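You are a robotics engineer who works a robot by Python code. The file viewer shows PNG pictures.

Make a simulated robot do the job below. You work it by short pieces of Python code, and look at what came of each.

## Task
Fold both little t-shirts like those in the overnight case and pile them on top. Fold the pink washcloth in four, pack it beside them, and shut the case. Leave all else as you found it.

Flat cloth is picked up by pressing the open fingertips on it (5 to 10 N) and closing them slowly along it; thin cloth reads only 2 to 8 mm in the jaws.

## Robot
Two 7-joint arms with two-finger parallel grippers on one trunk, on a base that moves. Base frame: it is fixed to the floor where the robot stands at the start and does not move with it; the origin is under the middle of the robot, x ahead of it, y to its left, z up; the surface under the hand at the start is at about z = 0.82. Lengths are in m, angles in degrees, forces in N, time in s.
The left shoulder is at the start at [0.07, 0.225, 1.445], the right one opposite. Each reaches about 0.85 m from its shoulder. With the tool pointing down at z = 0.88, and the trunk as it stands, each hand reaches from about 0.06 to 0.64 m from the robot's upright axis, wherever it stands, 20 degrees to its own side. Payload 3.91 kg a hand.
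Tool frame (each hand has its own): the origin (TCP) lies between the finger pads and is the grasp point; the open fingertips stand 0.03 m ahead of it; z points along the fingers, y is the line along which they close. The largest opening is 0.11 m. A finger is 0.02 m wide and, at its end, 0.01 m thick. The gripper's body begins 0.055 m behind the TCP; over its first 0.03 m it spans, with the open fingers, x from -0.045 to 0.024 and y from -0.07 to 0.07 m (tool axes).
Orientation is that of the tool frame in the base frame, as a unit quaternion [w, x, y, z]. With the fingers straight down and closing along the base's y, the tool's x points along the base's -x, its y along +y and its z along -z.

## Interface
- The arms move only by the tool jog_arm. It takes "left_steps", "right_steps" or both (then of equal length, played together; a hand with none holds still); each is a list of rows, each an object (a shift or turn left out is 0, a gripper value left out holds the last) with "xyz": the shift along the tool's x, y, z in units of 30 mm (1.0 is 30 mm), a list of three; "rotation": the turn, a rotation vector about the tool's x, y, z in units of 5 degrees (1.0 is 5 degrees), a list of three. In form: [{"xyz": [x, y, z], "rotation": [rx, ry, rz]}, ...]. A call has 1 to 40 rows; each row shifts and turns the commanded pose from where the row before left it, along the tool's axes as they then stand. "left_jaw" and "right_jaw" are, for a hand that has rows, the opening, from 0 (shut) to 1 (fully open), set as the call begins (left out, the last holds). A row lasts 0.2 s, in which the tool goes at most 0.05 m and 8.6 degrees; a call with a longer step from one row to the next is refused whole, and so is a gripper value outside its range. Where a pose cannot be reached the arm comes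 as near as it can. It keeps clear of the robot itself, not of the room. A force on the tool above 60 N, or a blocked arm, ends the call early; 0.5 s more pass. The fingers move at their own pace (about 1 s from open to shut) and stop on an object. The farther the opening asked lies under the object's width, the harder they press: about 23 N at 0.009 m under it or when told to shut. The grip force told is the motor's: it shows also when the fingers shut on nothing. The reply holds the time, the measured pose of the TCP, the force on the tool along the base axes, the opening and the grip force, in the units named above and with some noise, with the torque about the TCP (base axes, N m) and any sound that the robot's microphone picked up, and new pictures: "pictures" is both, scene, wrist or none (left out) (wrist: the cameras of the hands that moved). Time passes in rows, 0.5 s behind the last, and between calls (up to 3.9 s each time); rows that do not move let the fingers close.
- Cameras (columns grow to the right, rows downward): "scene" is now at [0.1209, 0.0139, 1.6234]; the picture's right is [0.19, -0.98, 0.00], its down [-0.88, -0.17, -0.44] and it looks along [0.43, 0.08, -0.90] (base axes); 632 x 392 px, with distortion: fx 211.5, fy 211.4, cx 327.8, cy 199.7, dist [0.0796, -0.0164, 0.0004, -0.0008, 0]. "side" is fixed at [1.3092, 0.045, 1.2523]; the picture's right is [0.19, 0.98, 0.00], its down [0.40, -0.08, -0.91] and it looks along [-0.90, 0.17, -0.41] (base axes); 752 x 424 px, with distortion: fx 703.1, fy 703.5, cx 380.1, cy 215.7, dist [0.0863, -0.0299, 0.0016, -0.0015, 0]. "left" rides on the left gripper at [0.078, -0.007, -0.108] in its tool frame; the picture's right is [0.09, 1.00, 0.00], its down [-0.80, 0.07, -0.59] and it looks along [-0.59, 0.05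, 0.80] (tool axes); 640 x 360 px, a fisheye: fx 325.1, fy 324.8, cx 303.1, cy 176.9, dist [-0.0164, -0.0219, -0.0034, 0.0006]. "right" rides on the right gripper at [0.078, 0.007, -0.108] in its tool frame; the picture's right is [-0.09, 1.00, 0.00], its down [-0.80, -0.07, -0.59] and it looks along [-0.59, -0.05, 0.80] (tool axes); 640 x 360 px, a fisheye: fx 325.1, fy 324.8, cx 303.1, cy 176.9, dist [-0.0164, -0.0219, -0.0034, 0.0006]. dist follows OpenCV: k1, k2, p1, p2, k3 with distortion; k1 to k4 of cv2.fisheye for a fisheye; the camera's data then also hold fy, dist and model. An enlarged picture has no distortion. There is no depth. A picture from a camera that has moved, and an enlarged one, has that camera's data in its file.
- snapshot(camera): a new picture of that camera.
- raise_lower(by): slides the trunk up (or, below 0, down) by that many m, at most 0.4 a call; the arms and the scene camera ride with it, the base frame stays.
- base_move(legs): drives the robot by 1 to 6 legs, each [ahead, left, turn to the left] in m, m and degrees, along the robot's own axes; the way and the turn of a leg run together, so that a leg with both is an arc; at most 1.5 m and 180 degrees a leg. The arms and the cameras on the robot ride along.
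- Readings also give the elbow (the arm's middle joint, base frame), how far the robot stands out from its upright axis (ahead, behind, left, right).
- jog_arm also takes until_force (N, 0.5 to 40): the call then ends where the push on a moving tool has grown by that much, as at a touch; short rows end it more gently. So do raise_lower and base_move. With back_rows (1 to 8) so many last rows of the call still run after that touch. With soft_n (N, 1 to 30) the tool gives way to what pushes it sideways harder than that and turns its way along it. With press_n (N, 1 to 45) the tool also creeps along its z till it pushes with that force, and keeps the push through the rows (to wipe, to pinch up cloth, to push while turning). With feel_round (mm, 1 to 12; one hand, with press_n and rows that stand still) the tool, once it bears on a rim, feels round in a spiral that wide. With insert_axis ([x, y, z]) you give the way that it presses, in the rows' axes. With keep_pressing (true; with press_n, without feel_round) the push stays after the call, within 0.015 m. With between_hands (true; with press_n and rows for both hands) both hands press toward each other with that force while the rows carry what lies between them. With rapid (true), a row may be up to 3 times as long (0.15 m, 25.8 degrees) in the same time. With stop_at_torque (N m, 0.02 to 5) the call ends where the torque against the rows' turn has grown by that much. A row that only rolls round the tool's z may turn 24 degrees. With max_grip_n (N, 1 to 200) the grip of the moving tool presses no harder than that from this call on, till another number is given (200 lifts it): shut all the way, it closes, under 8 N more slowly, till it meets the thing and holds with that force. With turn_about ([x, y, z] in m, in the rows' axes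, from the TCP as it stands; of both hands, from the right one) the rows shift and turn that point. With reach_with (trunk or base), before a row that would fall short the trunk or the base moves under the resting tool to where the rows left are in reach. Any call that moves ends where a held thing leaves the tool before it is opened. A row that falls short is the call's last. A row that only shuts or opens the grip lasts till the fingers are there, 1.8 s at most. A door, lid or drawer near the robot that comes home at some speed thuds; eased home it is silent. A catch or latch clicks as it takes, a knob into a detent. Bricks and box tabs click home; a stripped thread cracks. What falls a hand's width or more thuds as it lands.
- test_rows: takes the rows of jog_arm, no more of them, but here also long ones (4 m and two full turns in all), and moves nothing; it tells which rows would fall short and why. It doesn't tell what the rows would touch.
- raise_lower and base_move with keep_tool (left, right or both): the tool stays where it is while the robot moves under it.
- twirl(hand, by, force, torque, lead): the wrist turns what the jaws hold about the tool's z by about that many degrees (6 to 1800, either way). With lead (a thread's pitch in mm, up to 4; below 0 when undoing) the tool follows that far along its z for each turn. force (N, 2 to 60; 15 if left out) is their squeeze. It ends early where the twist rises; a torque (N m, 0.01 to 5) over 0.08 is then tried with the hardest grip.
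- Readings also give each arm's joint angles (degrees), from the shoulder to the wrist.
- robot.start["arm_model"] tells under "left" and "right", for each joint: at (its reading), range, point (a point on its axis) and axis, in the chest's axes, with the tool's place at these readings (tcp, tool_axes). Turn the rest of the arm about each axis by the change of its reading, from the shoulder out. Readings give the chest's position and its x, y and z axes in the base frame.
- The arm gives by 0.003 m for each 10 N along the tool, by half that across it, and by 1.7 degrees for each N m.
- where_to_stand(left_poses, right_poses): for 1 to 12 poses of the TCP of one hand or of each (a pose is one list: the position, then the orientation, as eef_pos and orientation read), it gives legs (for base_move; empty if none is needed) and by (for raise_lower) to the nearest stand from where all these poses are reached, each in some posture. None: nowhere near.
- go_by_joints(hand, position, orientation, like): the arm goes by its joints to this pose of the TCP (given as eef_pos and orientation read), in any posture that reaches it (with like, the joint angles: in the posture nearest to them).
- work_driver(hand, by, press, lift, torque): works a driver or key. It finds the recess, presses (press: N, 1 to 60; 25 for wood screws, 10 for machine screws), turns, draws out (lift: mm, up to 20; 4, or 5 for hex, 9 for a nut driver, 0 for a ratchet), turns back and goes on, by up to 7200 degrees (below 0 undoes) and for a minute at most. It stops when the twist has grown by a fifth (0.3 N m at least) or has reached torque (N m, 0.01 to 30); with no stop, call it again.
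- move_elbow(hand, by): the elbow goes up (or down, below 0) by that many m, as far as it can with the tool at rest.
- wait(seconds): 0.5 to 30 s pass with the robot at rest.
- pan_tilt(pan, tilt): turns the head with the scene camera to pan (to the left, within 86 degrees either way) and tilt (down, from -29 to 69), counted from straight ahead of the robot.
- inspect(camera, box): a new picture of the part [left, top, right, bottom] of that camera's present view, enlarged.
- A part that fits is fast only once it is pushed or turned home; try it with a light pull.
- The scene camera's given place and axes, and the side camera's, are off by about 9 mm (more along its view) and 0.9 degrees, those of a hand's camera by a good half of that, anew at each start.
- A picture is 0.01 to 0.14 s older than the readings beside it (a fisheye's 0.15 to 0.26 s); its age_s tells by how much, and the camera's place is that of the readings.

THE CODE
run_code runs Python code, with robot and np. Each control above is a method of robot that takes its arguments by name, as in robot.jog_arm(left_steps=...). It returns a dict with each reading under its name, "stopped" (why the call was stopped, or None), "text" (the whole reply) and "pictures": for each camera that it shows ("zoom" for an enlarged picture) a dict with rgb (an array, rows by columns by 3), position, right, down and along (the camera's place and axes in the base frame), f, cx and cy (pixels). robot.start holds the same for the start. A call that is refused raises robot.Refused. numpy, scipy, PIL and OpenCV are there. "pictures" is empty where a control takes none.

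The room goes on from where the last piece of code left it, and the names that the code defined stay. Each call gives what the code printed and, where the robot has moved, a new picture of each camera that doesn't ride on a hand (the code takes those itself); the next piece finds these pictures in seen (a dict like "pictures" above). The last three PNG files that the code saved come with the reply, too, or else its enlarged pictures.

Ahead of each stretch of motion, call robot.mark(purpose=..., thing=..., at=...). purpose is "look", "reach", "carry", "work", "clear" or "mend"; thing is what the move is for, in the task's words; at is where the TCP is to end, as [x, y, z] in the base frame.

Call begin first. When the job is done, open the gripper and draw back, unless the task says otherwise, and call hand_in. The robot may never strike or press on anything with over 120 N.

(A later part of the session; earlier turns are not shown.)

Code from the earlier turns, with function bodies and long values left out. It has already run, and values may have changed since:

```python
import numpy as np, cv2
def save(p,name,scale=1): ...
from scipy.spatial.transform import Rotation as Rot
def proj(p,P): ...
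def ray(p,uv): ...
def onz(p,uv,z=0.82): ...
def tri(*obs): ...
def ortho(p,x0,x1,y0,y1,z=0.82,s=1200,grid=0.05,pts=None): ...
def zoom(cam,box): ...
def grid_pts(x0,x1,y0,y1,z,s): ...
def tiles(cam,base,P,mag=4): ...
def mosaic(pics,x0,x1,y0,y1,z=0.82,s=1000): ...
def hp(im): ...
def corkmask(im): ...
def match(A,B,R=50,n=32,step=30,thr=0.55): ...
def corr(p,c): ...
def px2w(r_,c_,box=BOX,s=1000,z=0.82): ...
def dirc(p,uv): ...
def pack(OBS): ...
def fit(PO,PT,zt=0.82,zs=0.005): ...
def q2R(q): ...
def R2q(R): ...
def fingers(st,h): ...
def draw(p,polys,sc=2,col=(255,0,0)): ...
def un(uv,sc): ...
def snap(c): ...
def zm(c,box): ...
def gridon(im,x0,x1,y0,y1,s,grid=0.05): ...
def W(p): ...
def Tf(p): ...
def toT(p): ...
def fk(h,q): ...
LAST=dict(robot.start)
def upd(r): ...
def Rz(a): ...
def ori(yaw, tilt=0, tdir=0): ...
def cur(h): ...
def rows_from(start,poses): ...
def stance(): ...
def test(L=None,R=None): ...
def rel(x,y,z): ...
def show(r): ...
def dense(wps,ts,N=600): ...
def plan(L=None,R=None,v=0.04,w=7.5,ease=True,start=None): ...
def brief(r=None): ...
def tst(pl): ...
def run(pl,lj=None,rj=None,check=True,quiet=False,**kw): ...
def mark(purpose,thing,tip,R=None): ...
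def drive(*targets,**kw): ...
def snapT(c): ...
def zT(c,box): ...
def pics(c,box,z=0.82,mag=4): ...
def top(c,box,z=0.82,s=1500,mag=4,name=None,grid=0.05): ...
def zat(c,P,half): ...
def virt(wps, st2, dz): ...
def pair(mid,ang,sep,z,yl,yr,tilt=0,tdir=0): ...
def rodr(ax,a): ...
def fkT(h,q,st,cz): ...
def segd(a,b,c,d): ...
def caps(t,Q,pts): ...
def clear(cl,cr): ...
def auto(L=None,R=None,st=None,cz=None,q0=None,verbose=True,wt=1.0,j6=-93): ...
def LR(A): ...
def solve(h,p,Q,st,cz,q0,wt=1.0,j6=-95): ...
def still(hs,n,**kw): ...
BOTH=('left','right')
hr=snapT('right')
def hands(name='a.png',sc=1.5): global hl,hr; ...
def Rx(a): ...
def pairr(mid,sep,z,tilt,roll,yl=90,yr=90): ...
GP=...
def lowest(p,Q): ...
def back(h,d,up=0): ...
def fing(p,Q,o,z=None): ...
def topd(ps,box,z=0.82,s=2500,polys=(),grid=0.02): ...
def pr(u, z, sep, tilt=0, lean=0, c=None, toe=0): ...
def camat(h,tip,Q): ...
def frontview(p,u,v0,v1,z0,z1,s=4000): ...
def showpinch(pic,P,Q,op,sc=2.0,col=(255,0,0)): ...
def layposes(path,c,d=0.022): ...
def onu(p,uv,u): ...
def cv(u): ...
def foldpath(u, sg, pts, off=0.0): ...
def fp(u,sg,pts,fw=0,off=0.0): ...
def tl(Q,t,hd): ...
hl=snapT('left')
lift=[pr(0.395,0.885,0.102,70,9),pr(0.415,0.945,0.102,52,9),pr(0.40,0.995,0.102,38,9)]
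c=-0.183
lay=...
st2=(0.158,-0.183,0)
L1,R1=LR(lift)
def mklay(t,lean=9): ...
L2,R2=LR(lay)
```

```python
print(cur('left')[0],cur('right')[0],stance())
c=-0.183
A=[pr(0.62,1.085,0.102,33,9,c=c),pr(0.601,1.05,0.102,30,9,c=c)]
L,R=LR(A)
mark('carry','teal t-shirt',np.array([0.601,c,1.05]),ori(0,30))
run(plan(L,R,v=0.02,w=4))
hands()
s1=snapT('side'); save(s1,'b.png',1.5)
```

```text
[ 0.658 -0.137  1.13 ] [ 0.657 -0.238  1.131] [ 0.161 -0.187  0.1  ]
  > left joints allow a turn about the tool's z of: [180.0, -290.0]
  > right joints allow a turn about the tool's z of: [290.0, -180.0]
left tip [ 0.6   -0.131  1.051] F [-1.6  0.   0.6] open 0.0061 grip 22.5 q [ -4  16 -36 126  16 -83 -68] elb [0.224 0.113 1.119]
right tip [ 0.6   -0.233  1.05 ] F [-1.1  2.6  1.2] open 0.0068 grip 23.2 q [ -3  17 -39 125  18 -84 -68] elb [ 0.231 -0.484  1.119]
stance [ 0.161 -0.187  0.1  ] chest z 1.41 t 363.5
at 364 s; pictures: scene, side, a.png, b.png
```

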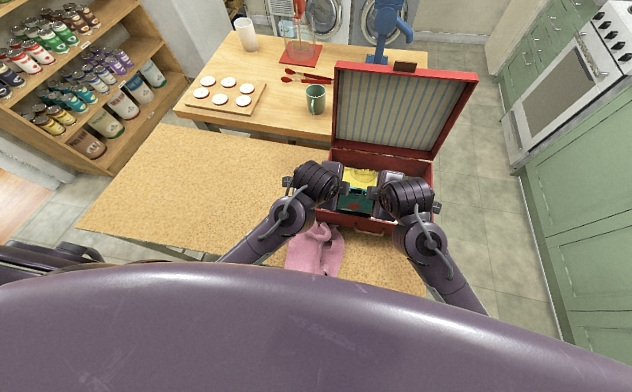

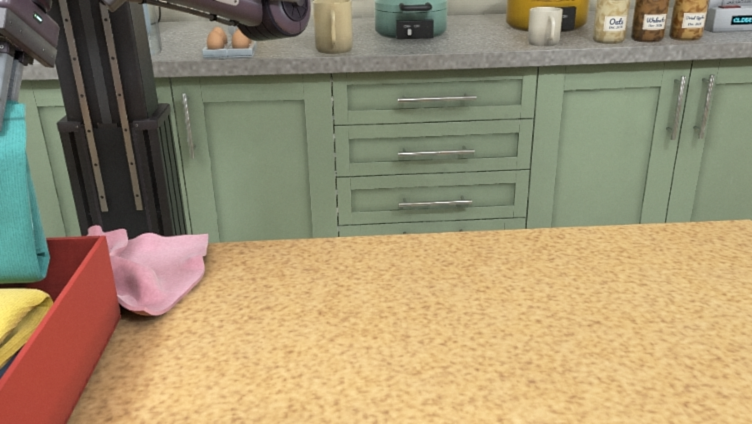

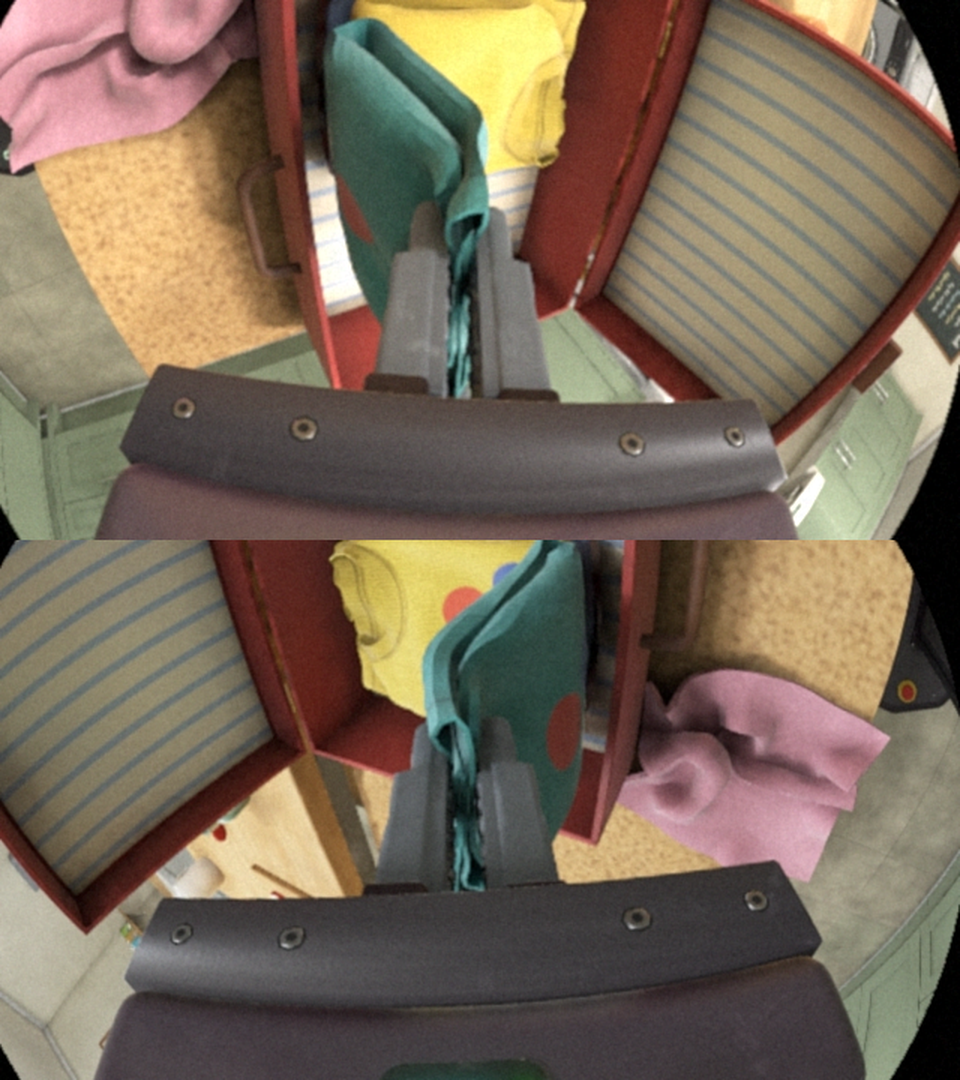

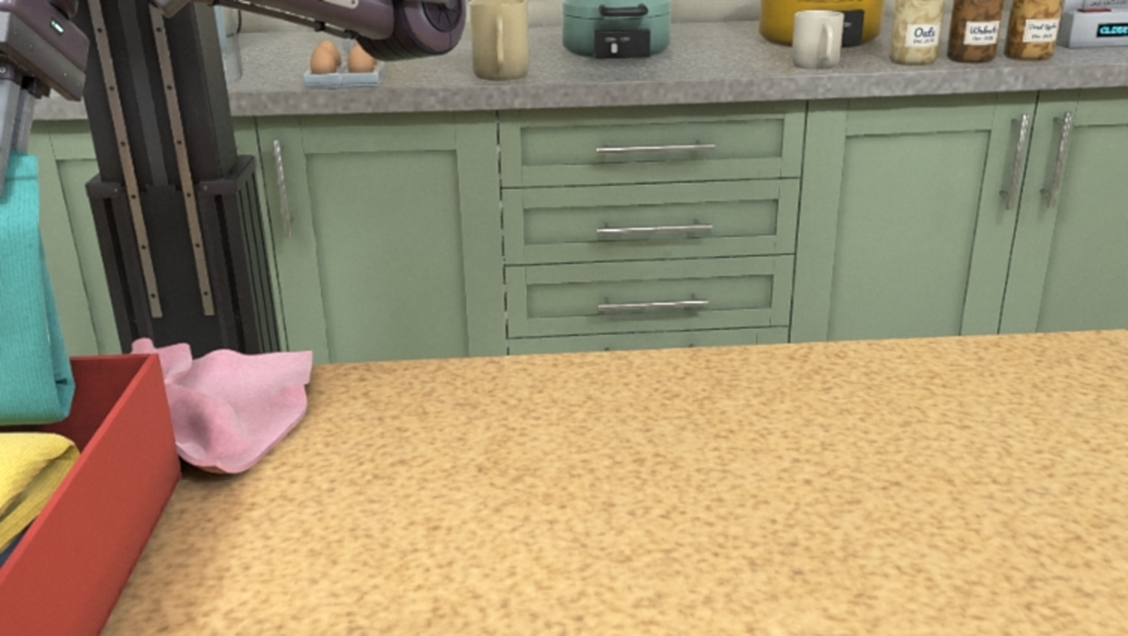

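```python
print('left bottom',tri((s1,un((68,412),1.5)),(hl,un((352,20),1.5))))
for z in (0.9,0.91): print(z,onz(hr,un((560,540-540),1.5),z))
print('yellow corner',tri((s1,un((72,442),1.5)),(hl,un((356,2),1.5))))
print('yellow blue dot', onz(hr,un((462,603-540),1.5),0.885))
zs=zat('scene',np.array([0.63,-0.18,0.92]),34); save(zs,'a.png',1.6)
```

```text
left bottom (array([ 0.614, -0.108,  0.901]), [0.0013, 0.0013])
0.9 [ 0.619 -0.264  0.9  ]
0.91 [ 0.615 -0.266  0.91 ]
yellow corner (array([ 0.623, -0.104,  0.882]), [0.0028, 0.0028])
yellow blue dot [ 0.693 -0.208  0.885]
at 364 s; pictures: a.png
```

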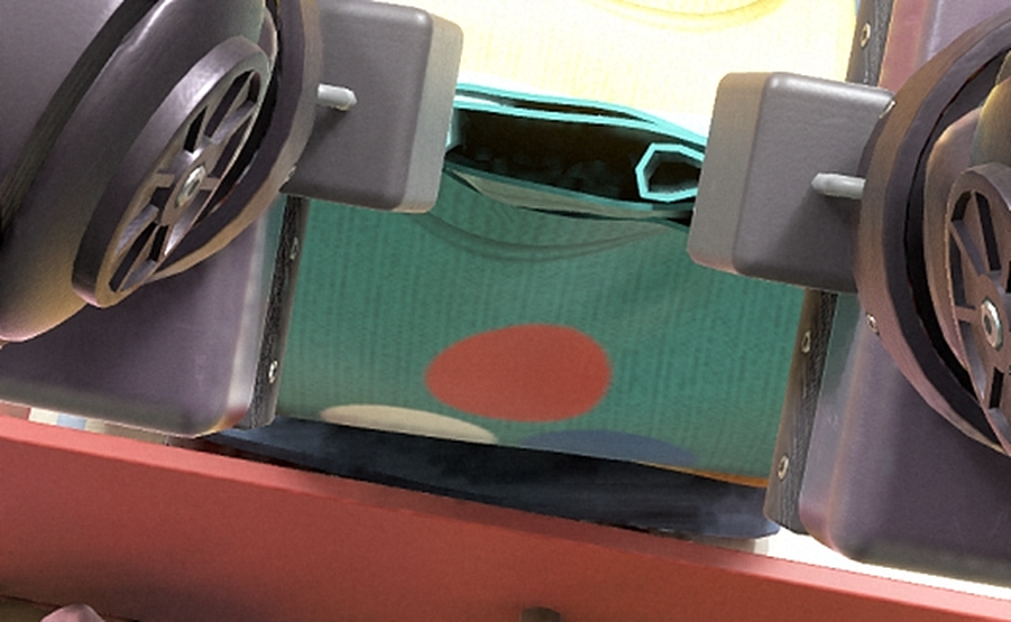

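```python
c=-0.179
def mk(t): return [pr(0.612,1.033,0.102,t[0],9,c=c),pr(0.655,1.025,0.102,t[1],9,c=c),pr(0.70,1.0,0.102,t[2],9,c=c),pr(0.736,0.962,0.102,t[3],9,c=c),pr(0.759,0.918,0.102,t[4],9,c=c)]
ok=None
for t in ((28,24,18,10,-3),(28,25,20,12,0),(30,27,22,14,3)):
    L,R=LR(mk(t)); pl=plan(L,R,v=0.018,w=4); x=tst(pl); print(t,x[:140])
    if 'every row is in reach' in x: ok=pl; break
if ok:
    mark('carry','teal t-shirt',np.array([0.759,c,0.918]),ori(0))
    run(ok)
    hands()
    ps,im=top('scene',(0.55,0.9,-0.35,0.0),z=0.905,s=2200,name='b.png')
```

```text
(28, 24, 18, 10, -3) every row is in reach
  > left joints allow a turn about the tool's z of: [170.0, -60.0]
  > right joints allow a turn about the tool's z of: [40.0, -160.0]
left tip [ 0.759 -0.129  0.918] F [-0.6  1.   0.6] open 0.0061 grip 23.4 q [ 37 -10  -1  47 -29 -86 -54] elb [ 0.424 -0.012  1.185]
right tip [ 0.759 -0.229  0.918] F [0.4 0.2 1.9] open 0.0068 grip 22.8 q [ 38 -11  -2  46 -27 -85 -55] elb [ 0.427 -0.355  1.189]
stance [ 0.161 -0.187  0.1  ] chest z 1.4096 t 369.3
at 373 s; pictures: scene, side, a.png, b.png
```

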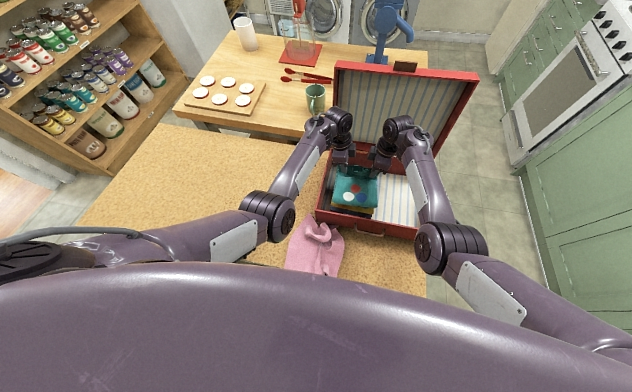

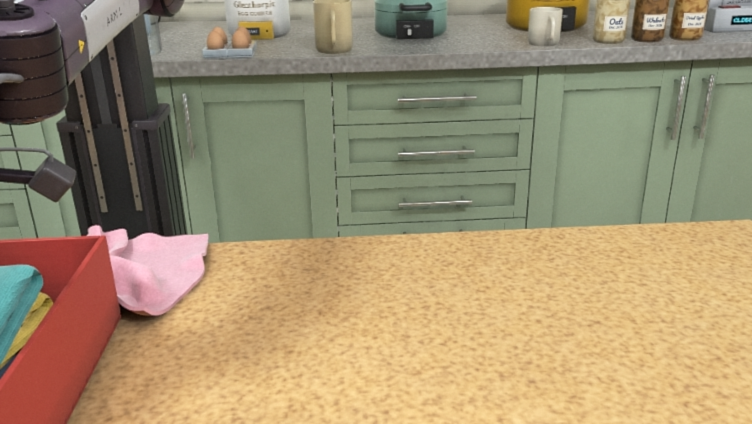

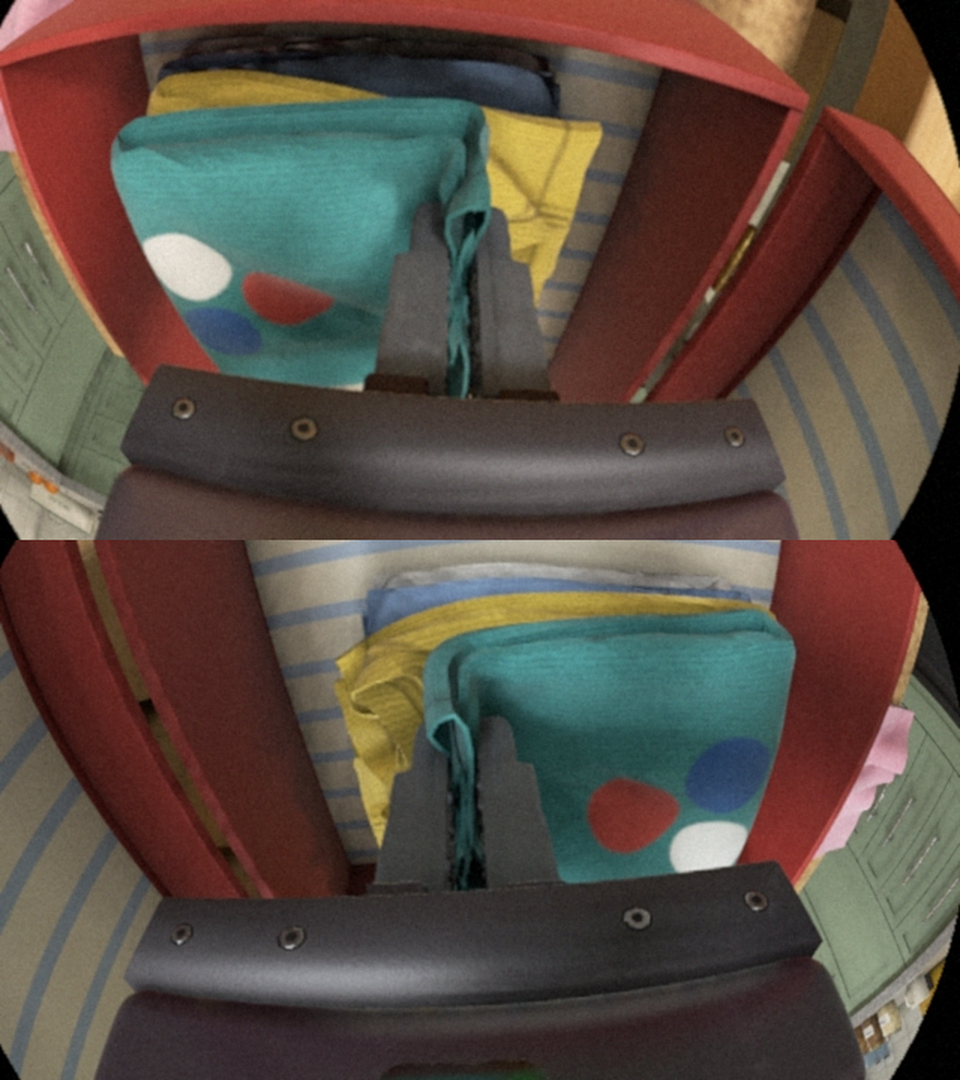

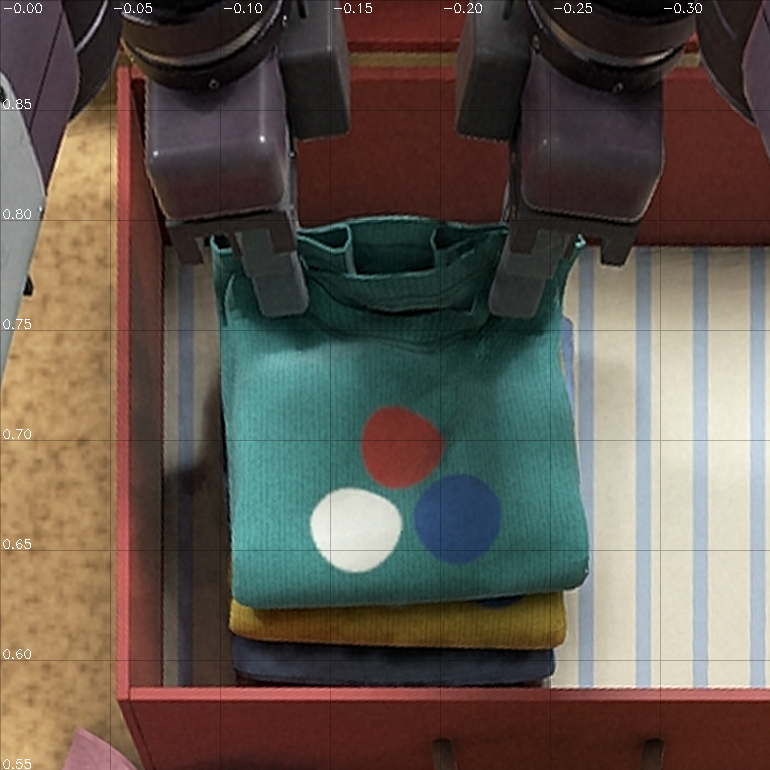

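```python
mark('clear','teal t-shirt',np.array([0.768,c,0.96]),ori(0))
L,R=LR([pr(0.761,0.923,0.102,-2,9,c=c)])
run(plan(L,R,v=0.002,w=4,ease=False),lj=0.7,rj=0.7,quiet=True)
L,R=LR([pr(0.768,0.957,0.104,8,9,c=c)])
run(plan(L,R,v=0.012,w=4))
hands()
ps,im=top('scene',(0.55,0.9,-0.35,0.0),z=0.905,s=2200,name='b.png')
ps,im=top('scene',(0.34,0.66,-0.24,0.1),z=0.83,s=2600,name='c.png')
```

```text
> left joints allow a turn about the tool's z of: [240.0, -40.0]
  > right joints allow a turn about the tool's z of: [30.0, -250.0]
left tip [ 0.767 -0.126  0.957] F [-1.1  1.2  1.5] open 0.0775 grip 0.0 q [ 28  -9  -4  66 -32 -85 -52] elb [ 0.391 -0.007  1.159]
right tip [ 0.767 -0.231  0.957] F [-1.1  0.6 -0.4] open 0.0771 grip 0.1 q [ 29  -9  -6  65 -29 -85 -52] elb [ 0.393 -0.361  1.161]
stance [ 0.161 -0.187  0.1  ] chest z 1.4096 t 378.3
at 379 s; pictures: scene, side, a.png, b.png, c.png
```

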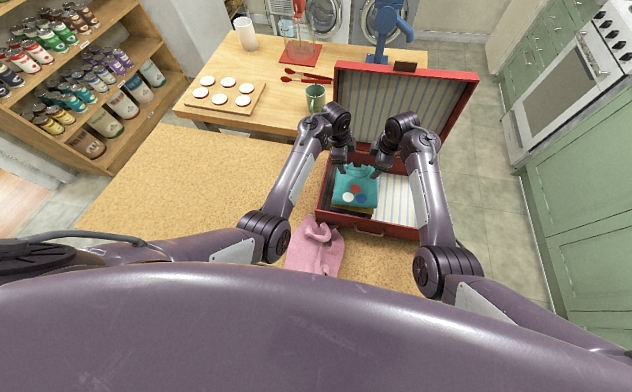

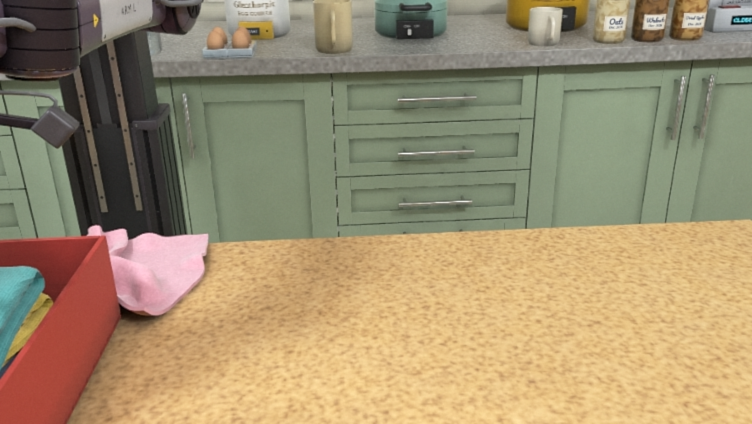

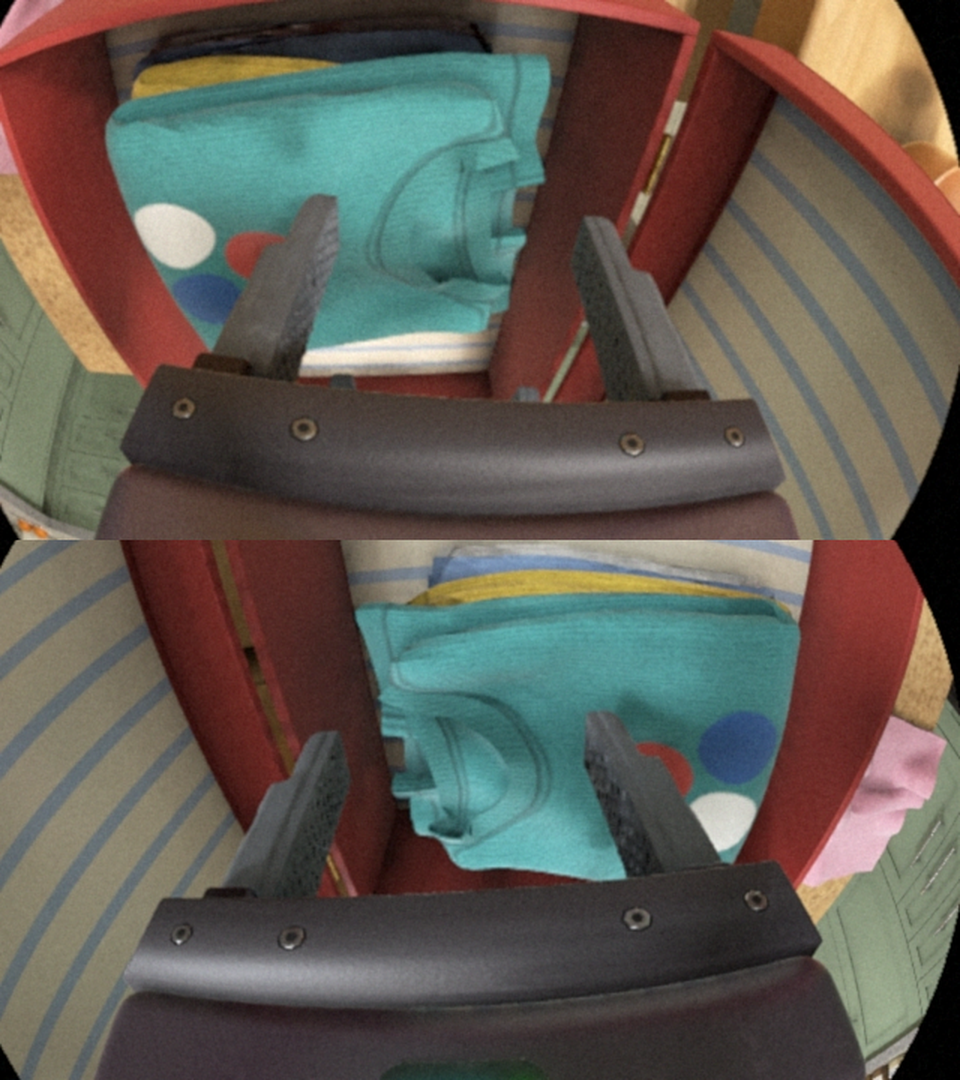

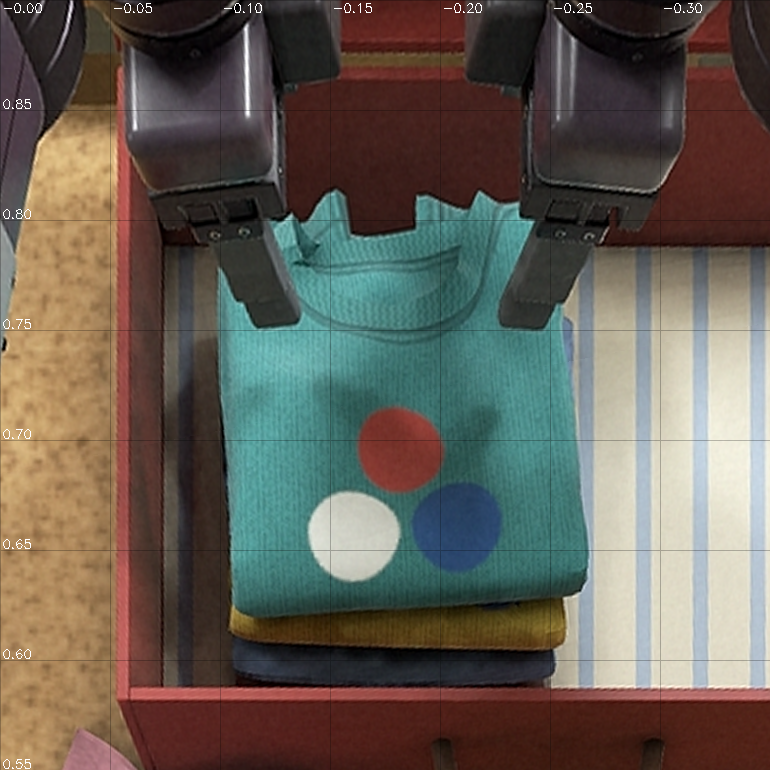

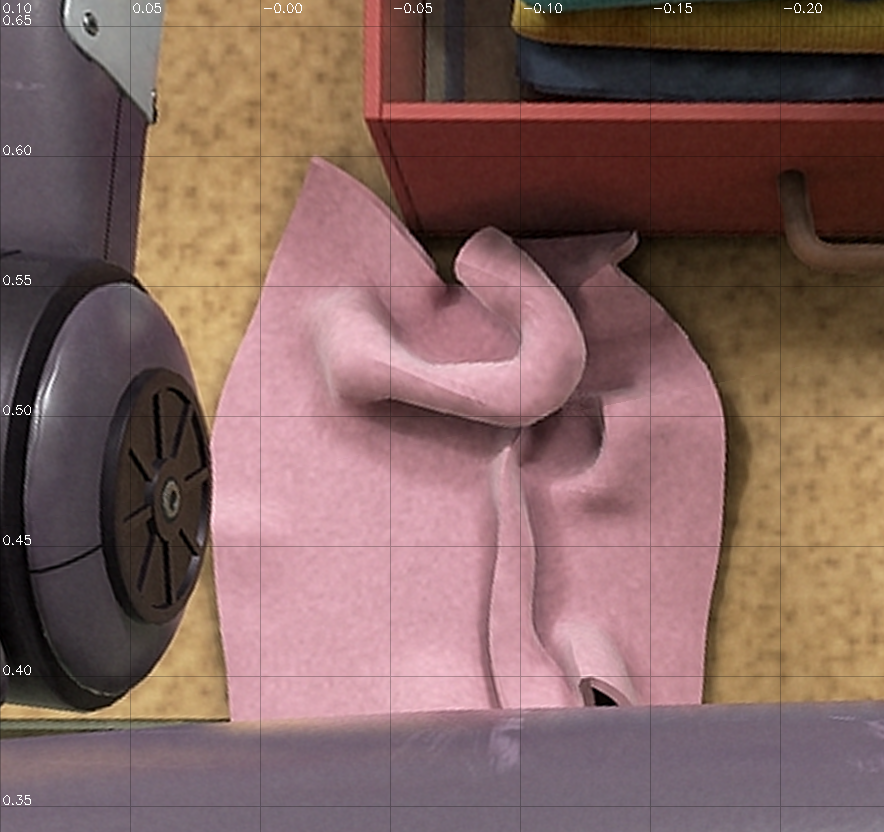

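```python
c=-0.187
A=[pr(0.72,1.005,0.115,22,9,c=c),pr(0.58,1.015,0.17,32,9,c=c),pr(0.47,0.96,0.20,36,9,c=c)]
L,R=LR(A); pl=plan(L,R,v=0.04,w=6); print(tst(pl))
mark('clear','teal t-shirt',L[-1][0],L[-1][1])
run(pl,lj=0.4,rj=0.4)
mark('reach','pink washcloth',np.array([0.37,0.02,0.96]),L[-1][1])
drive((0.06,-0.08,0))
hands()
ps,im=top('scene',(0.32,0.64,-0.24,0.1),z=0.825,s=2600,name='b.png')
```

```text
every row is in reach
  > left joints allow a turn about the tool's z of: [160.0, -270.0]
  > right joints allow a turn about the tool's z of: [270.0, -170.0]
left tip [ 0.47  -0.086  0.959] F [-1.2 -0.2  0.1] open 0.0445 grip 0.1 q [  3  52 -82 130  49 -55 -53] elb [0.244 0.265 1.212]
right tip [ 0.47  -0.286  0.96 ] F [-2.8  2.7  0.7] open 0.0445 grip 0.1 q [ -2  52 -77 131  48 -54 -55] elb [ 0.228 -0.634  1.209]
stance [ 0.161 -0.187  0.1  ] chest z 1.4102 t 382.1
left tip [0.369 0.021 0.96 ] F [-0.6 -0.5  0.5] open 0.0445 grip 0.1 q [  3  52 -82 130  48 -55 -53] elb [0.144 0.372 1.212]
right tip [ 0.369 -0.179  0.96 ] F [-2.3  2.3  0.6] open 0.0445 grip 0.1 q [ -2  52 -77 131  47 -54 -55] elb [ 0.126 -0.527  1.209]
stance [ 0.057 -0.081 -0.1  ] chest z 1.4103 t 384.0
at 384 s; pictures: scene, side, a.png, b.png
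```

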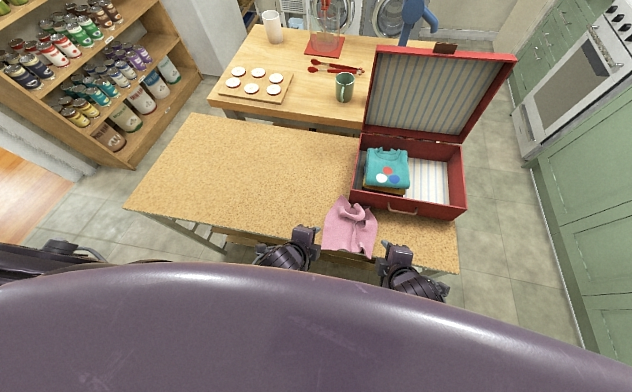

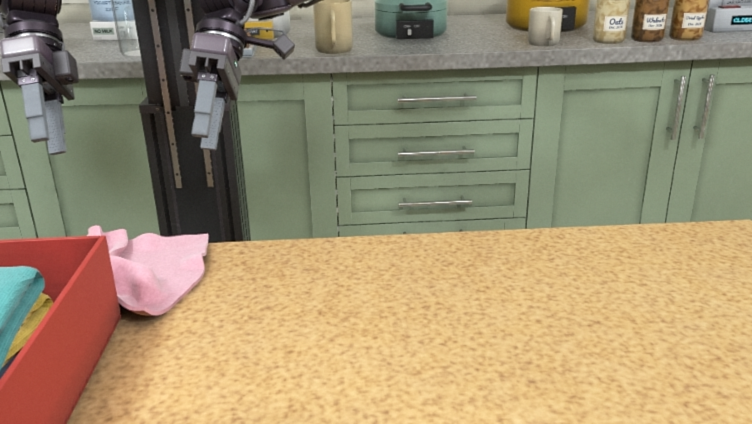

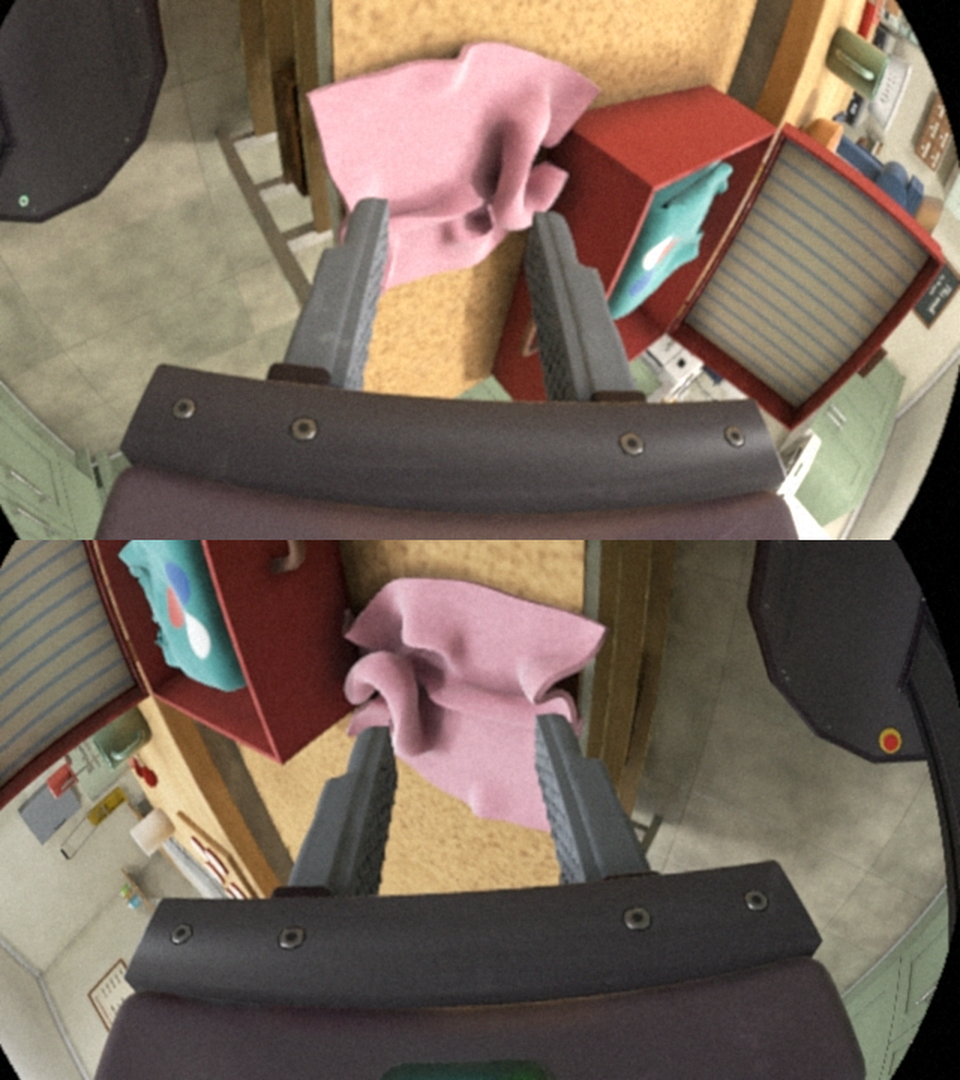

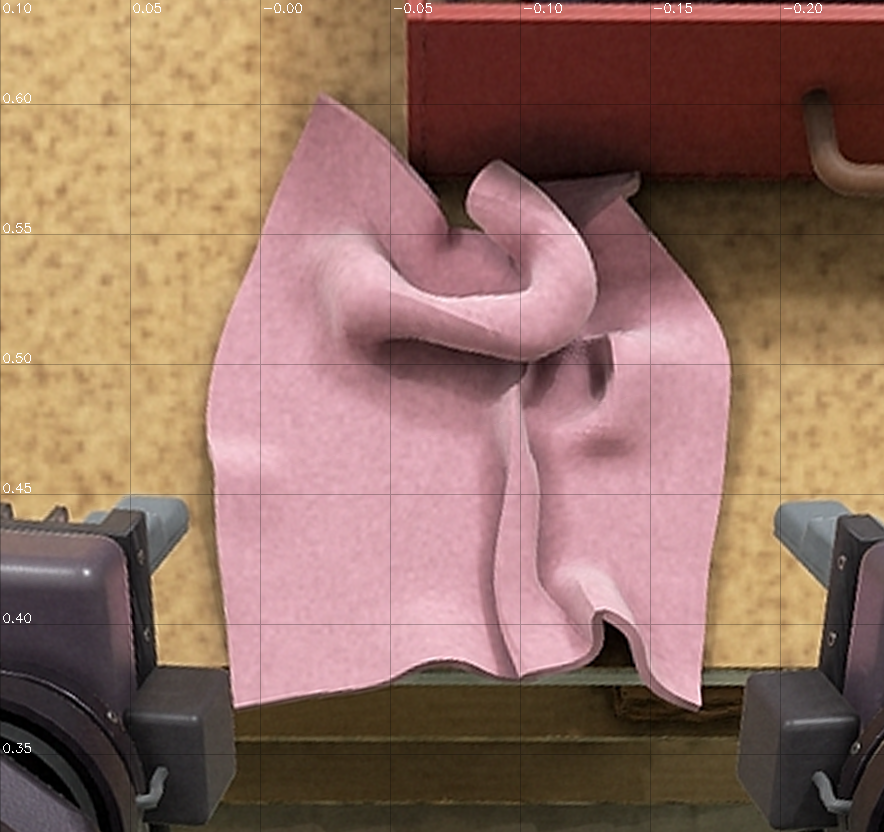

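```python
def pv(u,z,sep,tilt=0,lean=0,c=0.0):
    # both hands closing along v, cameras toward the robot
    o=[]
    for s in(1,-1):
        Q=Rot.from_euler('y',-tilt,degrees=True).as_matrix()@Rx(-s*lean)@ori(0)
        o.append((np.array([u,c+s*sep/2,z]),Q))
    return tuple(o)
cw=-0.080
for t0,t1 in ((3,10),(6,14),(10,18)):
    A=[pv(0.385,0.89,0.175,t1+6,8,cw),pv(0.391,0.86,0.158,t1,6,cw),pv(0.391,0.826,0.156,t0,6,cw),pv(0.40,0.90,0.18,t1+8,8,cw),pv(0.44,1.0,0.19,35,8,cw)]
    L,R=LR(A); print(t0,t1,tst(plan(L,R,v=0.03,w=7)))
_=auto(L,R)
za=zat('scene',np.array([0.39,-0.15,0.825]),16); save(za,'a.png',1.4)
print(GP.min(0),GP.max(0))
```

```text
3 10 every row is in reach
6 14 every row is in reach
10 18 every row is in reach
0  l e0.000 dev  0 q[-33  13 -28 117  17 -56  11] elbz 1.15 r e0.000 dev  1 q[-34   9 -27 117  18 -56   6] elbz 1.15 clr 0.050
1  l e0.000 dev  1 q[-21  19 -33 110   4 -64  33] elbz 1.14 r e0.000 dev  1 q[-21  19 -33 110   5 -64  32] elbz 1.14 clr 0.027
2  l e0.000 dev  0 q[-20  10 -26 102   0 -68  28] elbz 1.12 r e0.000 dev  0 q[-19  10 -27 101   0 -68  28] elbz 1.12 clr 0.022
3  l e0.000 dev  1 q[-24  26 -34 118   7 -59  34] elbz 1.15 r e0.000 dev  1 q[-23  27 -35 118   7 -59  35] elbz 1.15 clr 0.058
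4  l e0.000 dev  1 q[-13  40 -39 131   3 -66  51] elbz 1.18 r e0.000 dev  1 q[-10  41 -42 131   2 -66  53] elbz 1.18 clr 0.068
[-0.045 -0.07  -0.22 ] [ 0.098  0.07  -0.055]
at 384 s; pictures: scene, side, a.png
```

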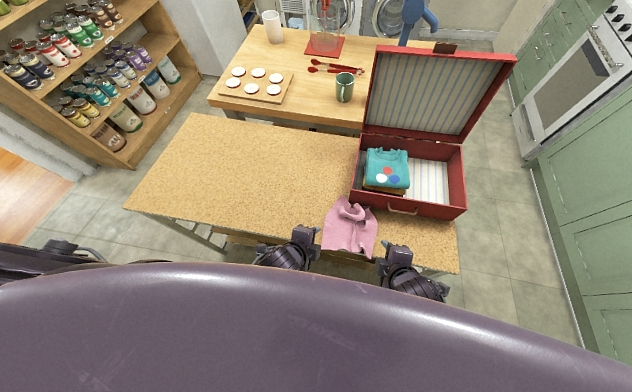

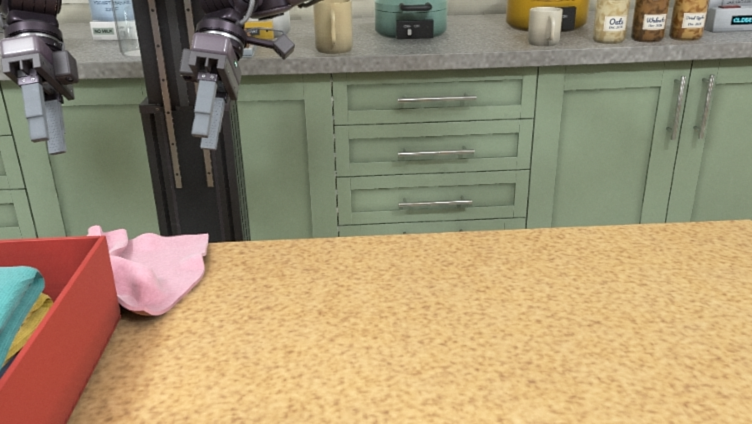

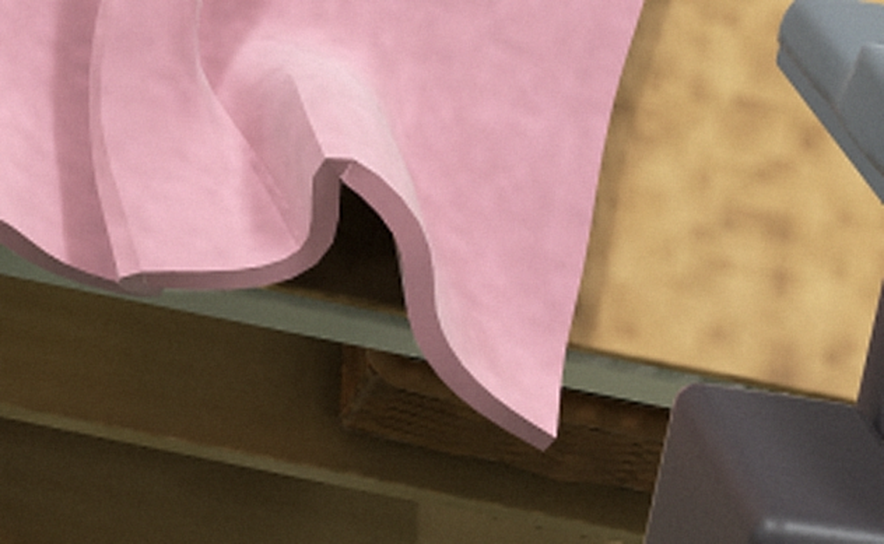

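```python
A=[pv(0.383,0.90,0.19,18,8,cw),pv(0.390,0.858,0.166,8,6,cw)]
L,R=LR(A)
G=pv(0.390,0.826,0.164,2,6,cw)
mark('reach','pink washcloth',G[0][0],G[0][1])
run(plan(L,R,v=0.03,w=8),lj=0.25,rj=0.24)
zl2_=zT('left',[200,60,420,220]); zr2_=zT('right',[200,60,420,220])
a=showpinch(zl2_,G[0][0]-[0,0,0.003],G[0][1],0.027,1.2); b=showpinch(zr2_,G[1][0]-[0,0,0.003],G[1][1],0.026,1.2)
save(np.hstack([a,b]),'a.png',1)
```

```text
> left joints allow a turn about the tool's z of: [340.0, -50.0]
  > right joints allow a turn about the tool's z of: [50.0, -340.0]
left tip [0.391 0.003 0.858] F [-0.7  1.2  1.4] open 0.0274 grip 0.2 q [-23   4 -24 108  15 -75   8] elb [0.031 0.158 1.127]
right tip [ 0.391 -0.164  0.858] F [-0.4  1.1  1.2] open 0.0262 grip 0.0 q [-24   3 -24 108  17 -75   5] elb [ 0.027 -0.309  1.128]
stance [ 0.057 -0.081 -0.1  ] chest z 1.4103 t 388.2
at 388 s; pictures: scene, side, a.png
```

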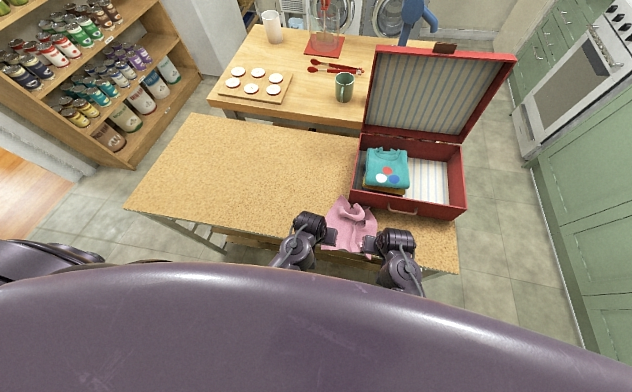

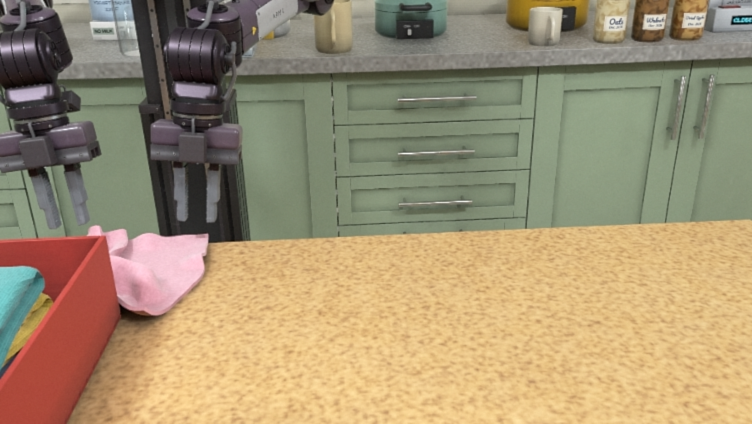

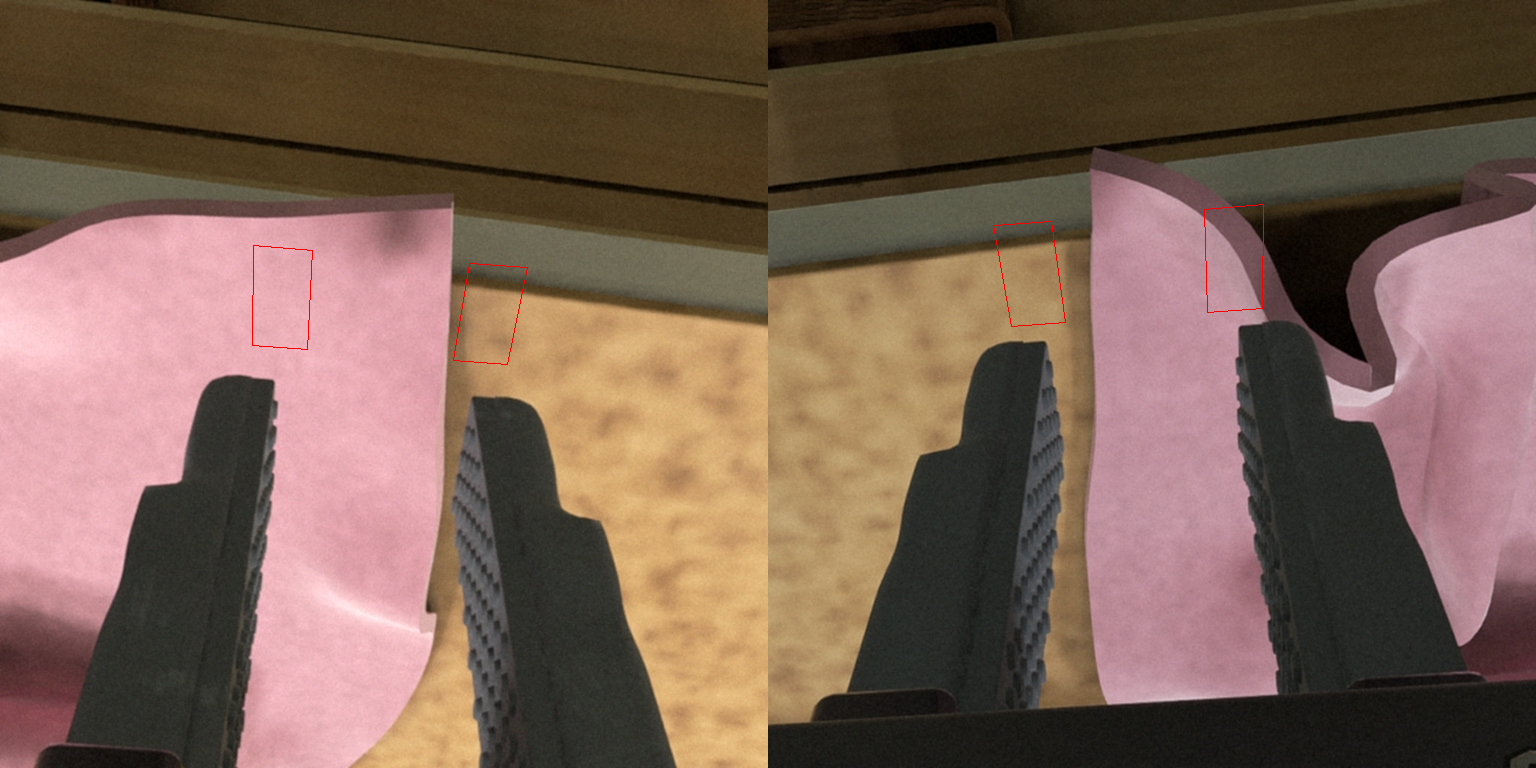

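```python
L=[(np.array([0.389,0.002,0.828]),G[0][1])]; R=[(np.array([0.392,-0.160,0.828]),G[1][1])]
mark('work','pink washcloth',L[0][0],L[0][1])
run(plan(L,R,v=0.015),quiet=True)
still(BOTH,5,press_n=7)
still(BOTH,7,press_n=7,left_jaw=0,right_jaw=0,max_grip_n=25)
hands()
```

```text
> left joints allow a turn about the tool's z of: [340.0, -40.0]
  > right joints allow a turn about the tool's z of: [40.0, -340.0]
left tip [0.39  0.002 0.823] F [0.6 1.7 3.2] open 0.0274 grip 0.5 q [-20  -2 -20  99  12 -76   6] elb [0.047 0.132 1.122]
right tip [ 0.393 -0.159  0.823] F [-1.2  0.4  2.3] open 0.0262 grip 0.2 q [-19  -2 -20  98  14 -77   4] elb [ 0.05  -0.285  1.121]
stance [ 0.057 -0.081 -0.1  ] chest z 1.4103 t 390.8
  > left joints allow a turn about the tool's z of: [340.0, -40.0]
  > right joints allow a turn about the tool's z of: [30.0, -340.0]
left tip [0.389 0.002 0.825] F [-3.5  2.2  7.2] open 0.0042 grip 23.2 q [-20  -1 -20  99  12 -77   6] elb [0.048 0.132 1.122]
right tip [ 0.392 -0.157  0.823] F [-1.8  2.8  6.7] open 0.0034 grip 22.8 q [-19  -3 -19  98  14 -76   3] elb [ 0.049 -0.281  1.122]
stance [ 0.057 -0.081 -0.1  ] chest z 1.4103 t 393.8
at 394 s; pictures: scene, side, a.png
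```

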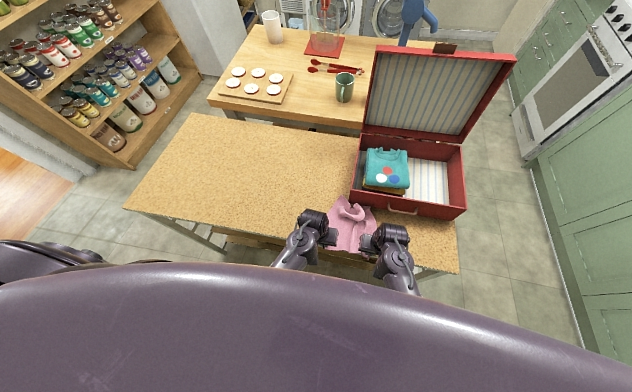

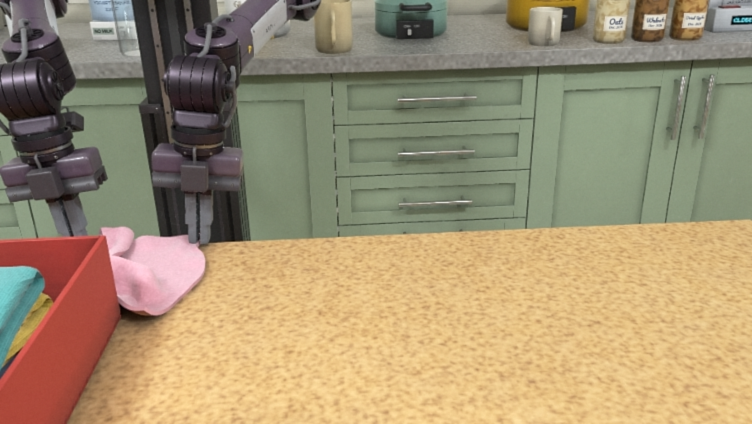

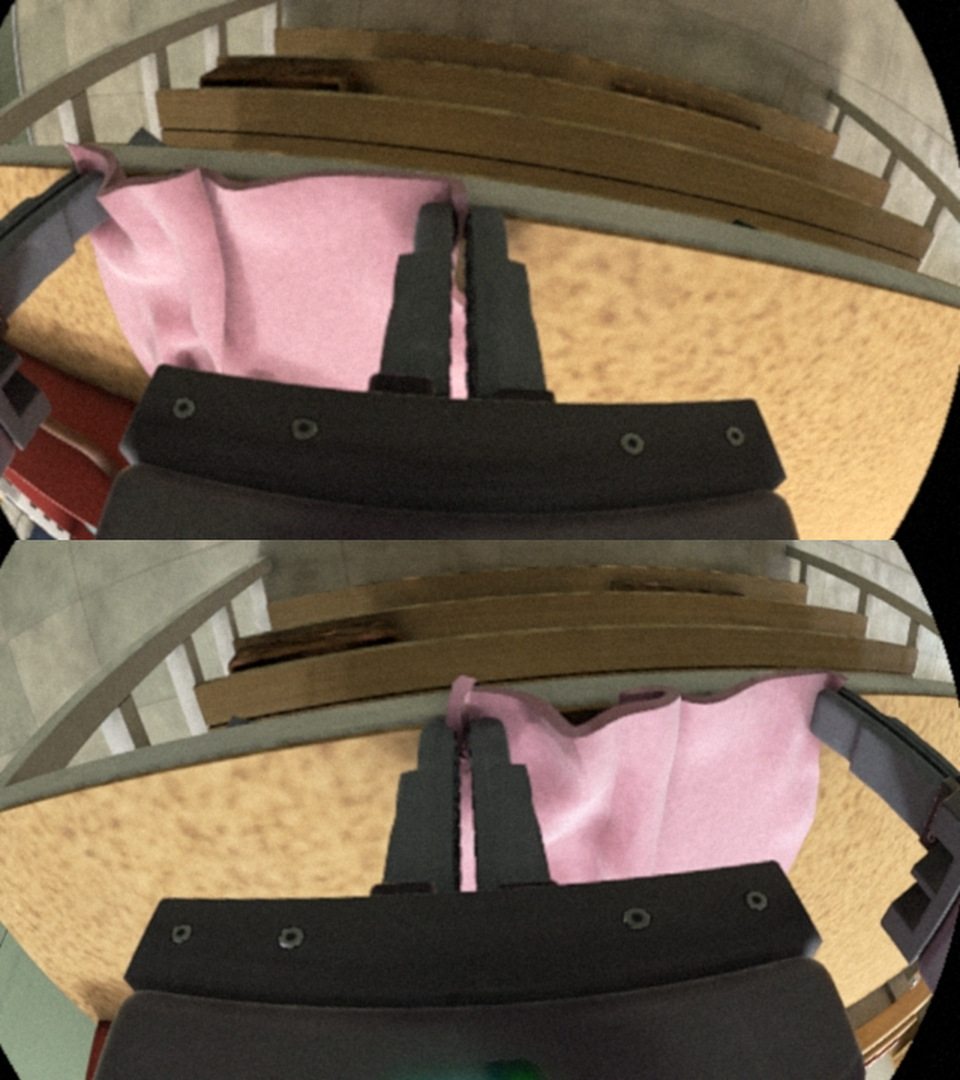

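```python
cw=-0.078
A=[pv(0.395,0.89,0.18,14,8,cw),pv(0.42,0.99,0.198,28,12,cw),pv(0.45,1.09,0.202,38,15,cw)]
L,R=LR(A); pl=plan(L,R,v=0.03,w=6); print(tst(pl))
mark('carry','pink washcloth',L[-1][0],L[-1][1])
run(pl)
hands()
z1=zT('side',[0,60,320,340]); save(z1,'b.png',1.5)
```

```text
every row is in reach
  > left joints allow a turn about the tool's z of: [300.0, 0.0]
  > right joints allow a turn about the tool's z of: [0.0, -300.0]
left tip [0.45  0.022 1.087] F [-1.5 -0.8 -0.4] open 0.0027 grip 23.5 q [-34   2 -13 143  -8 -70  13] elb [-0.02   0.151  1.151]
right tip [ 0.45  -0.179  1.087] F [-3.3  3.3  0.2] open 0.0034 grip 23.1 q [-33   4 -16 143  -2 -71  11] elb [-0.015 -0.318  1.148]
stance [ 0.057 -0.081 -0.1  ] chest z 1.4106 t 397.3
at 400 s; pictures: scene, side, a.png, b.png
```

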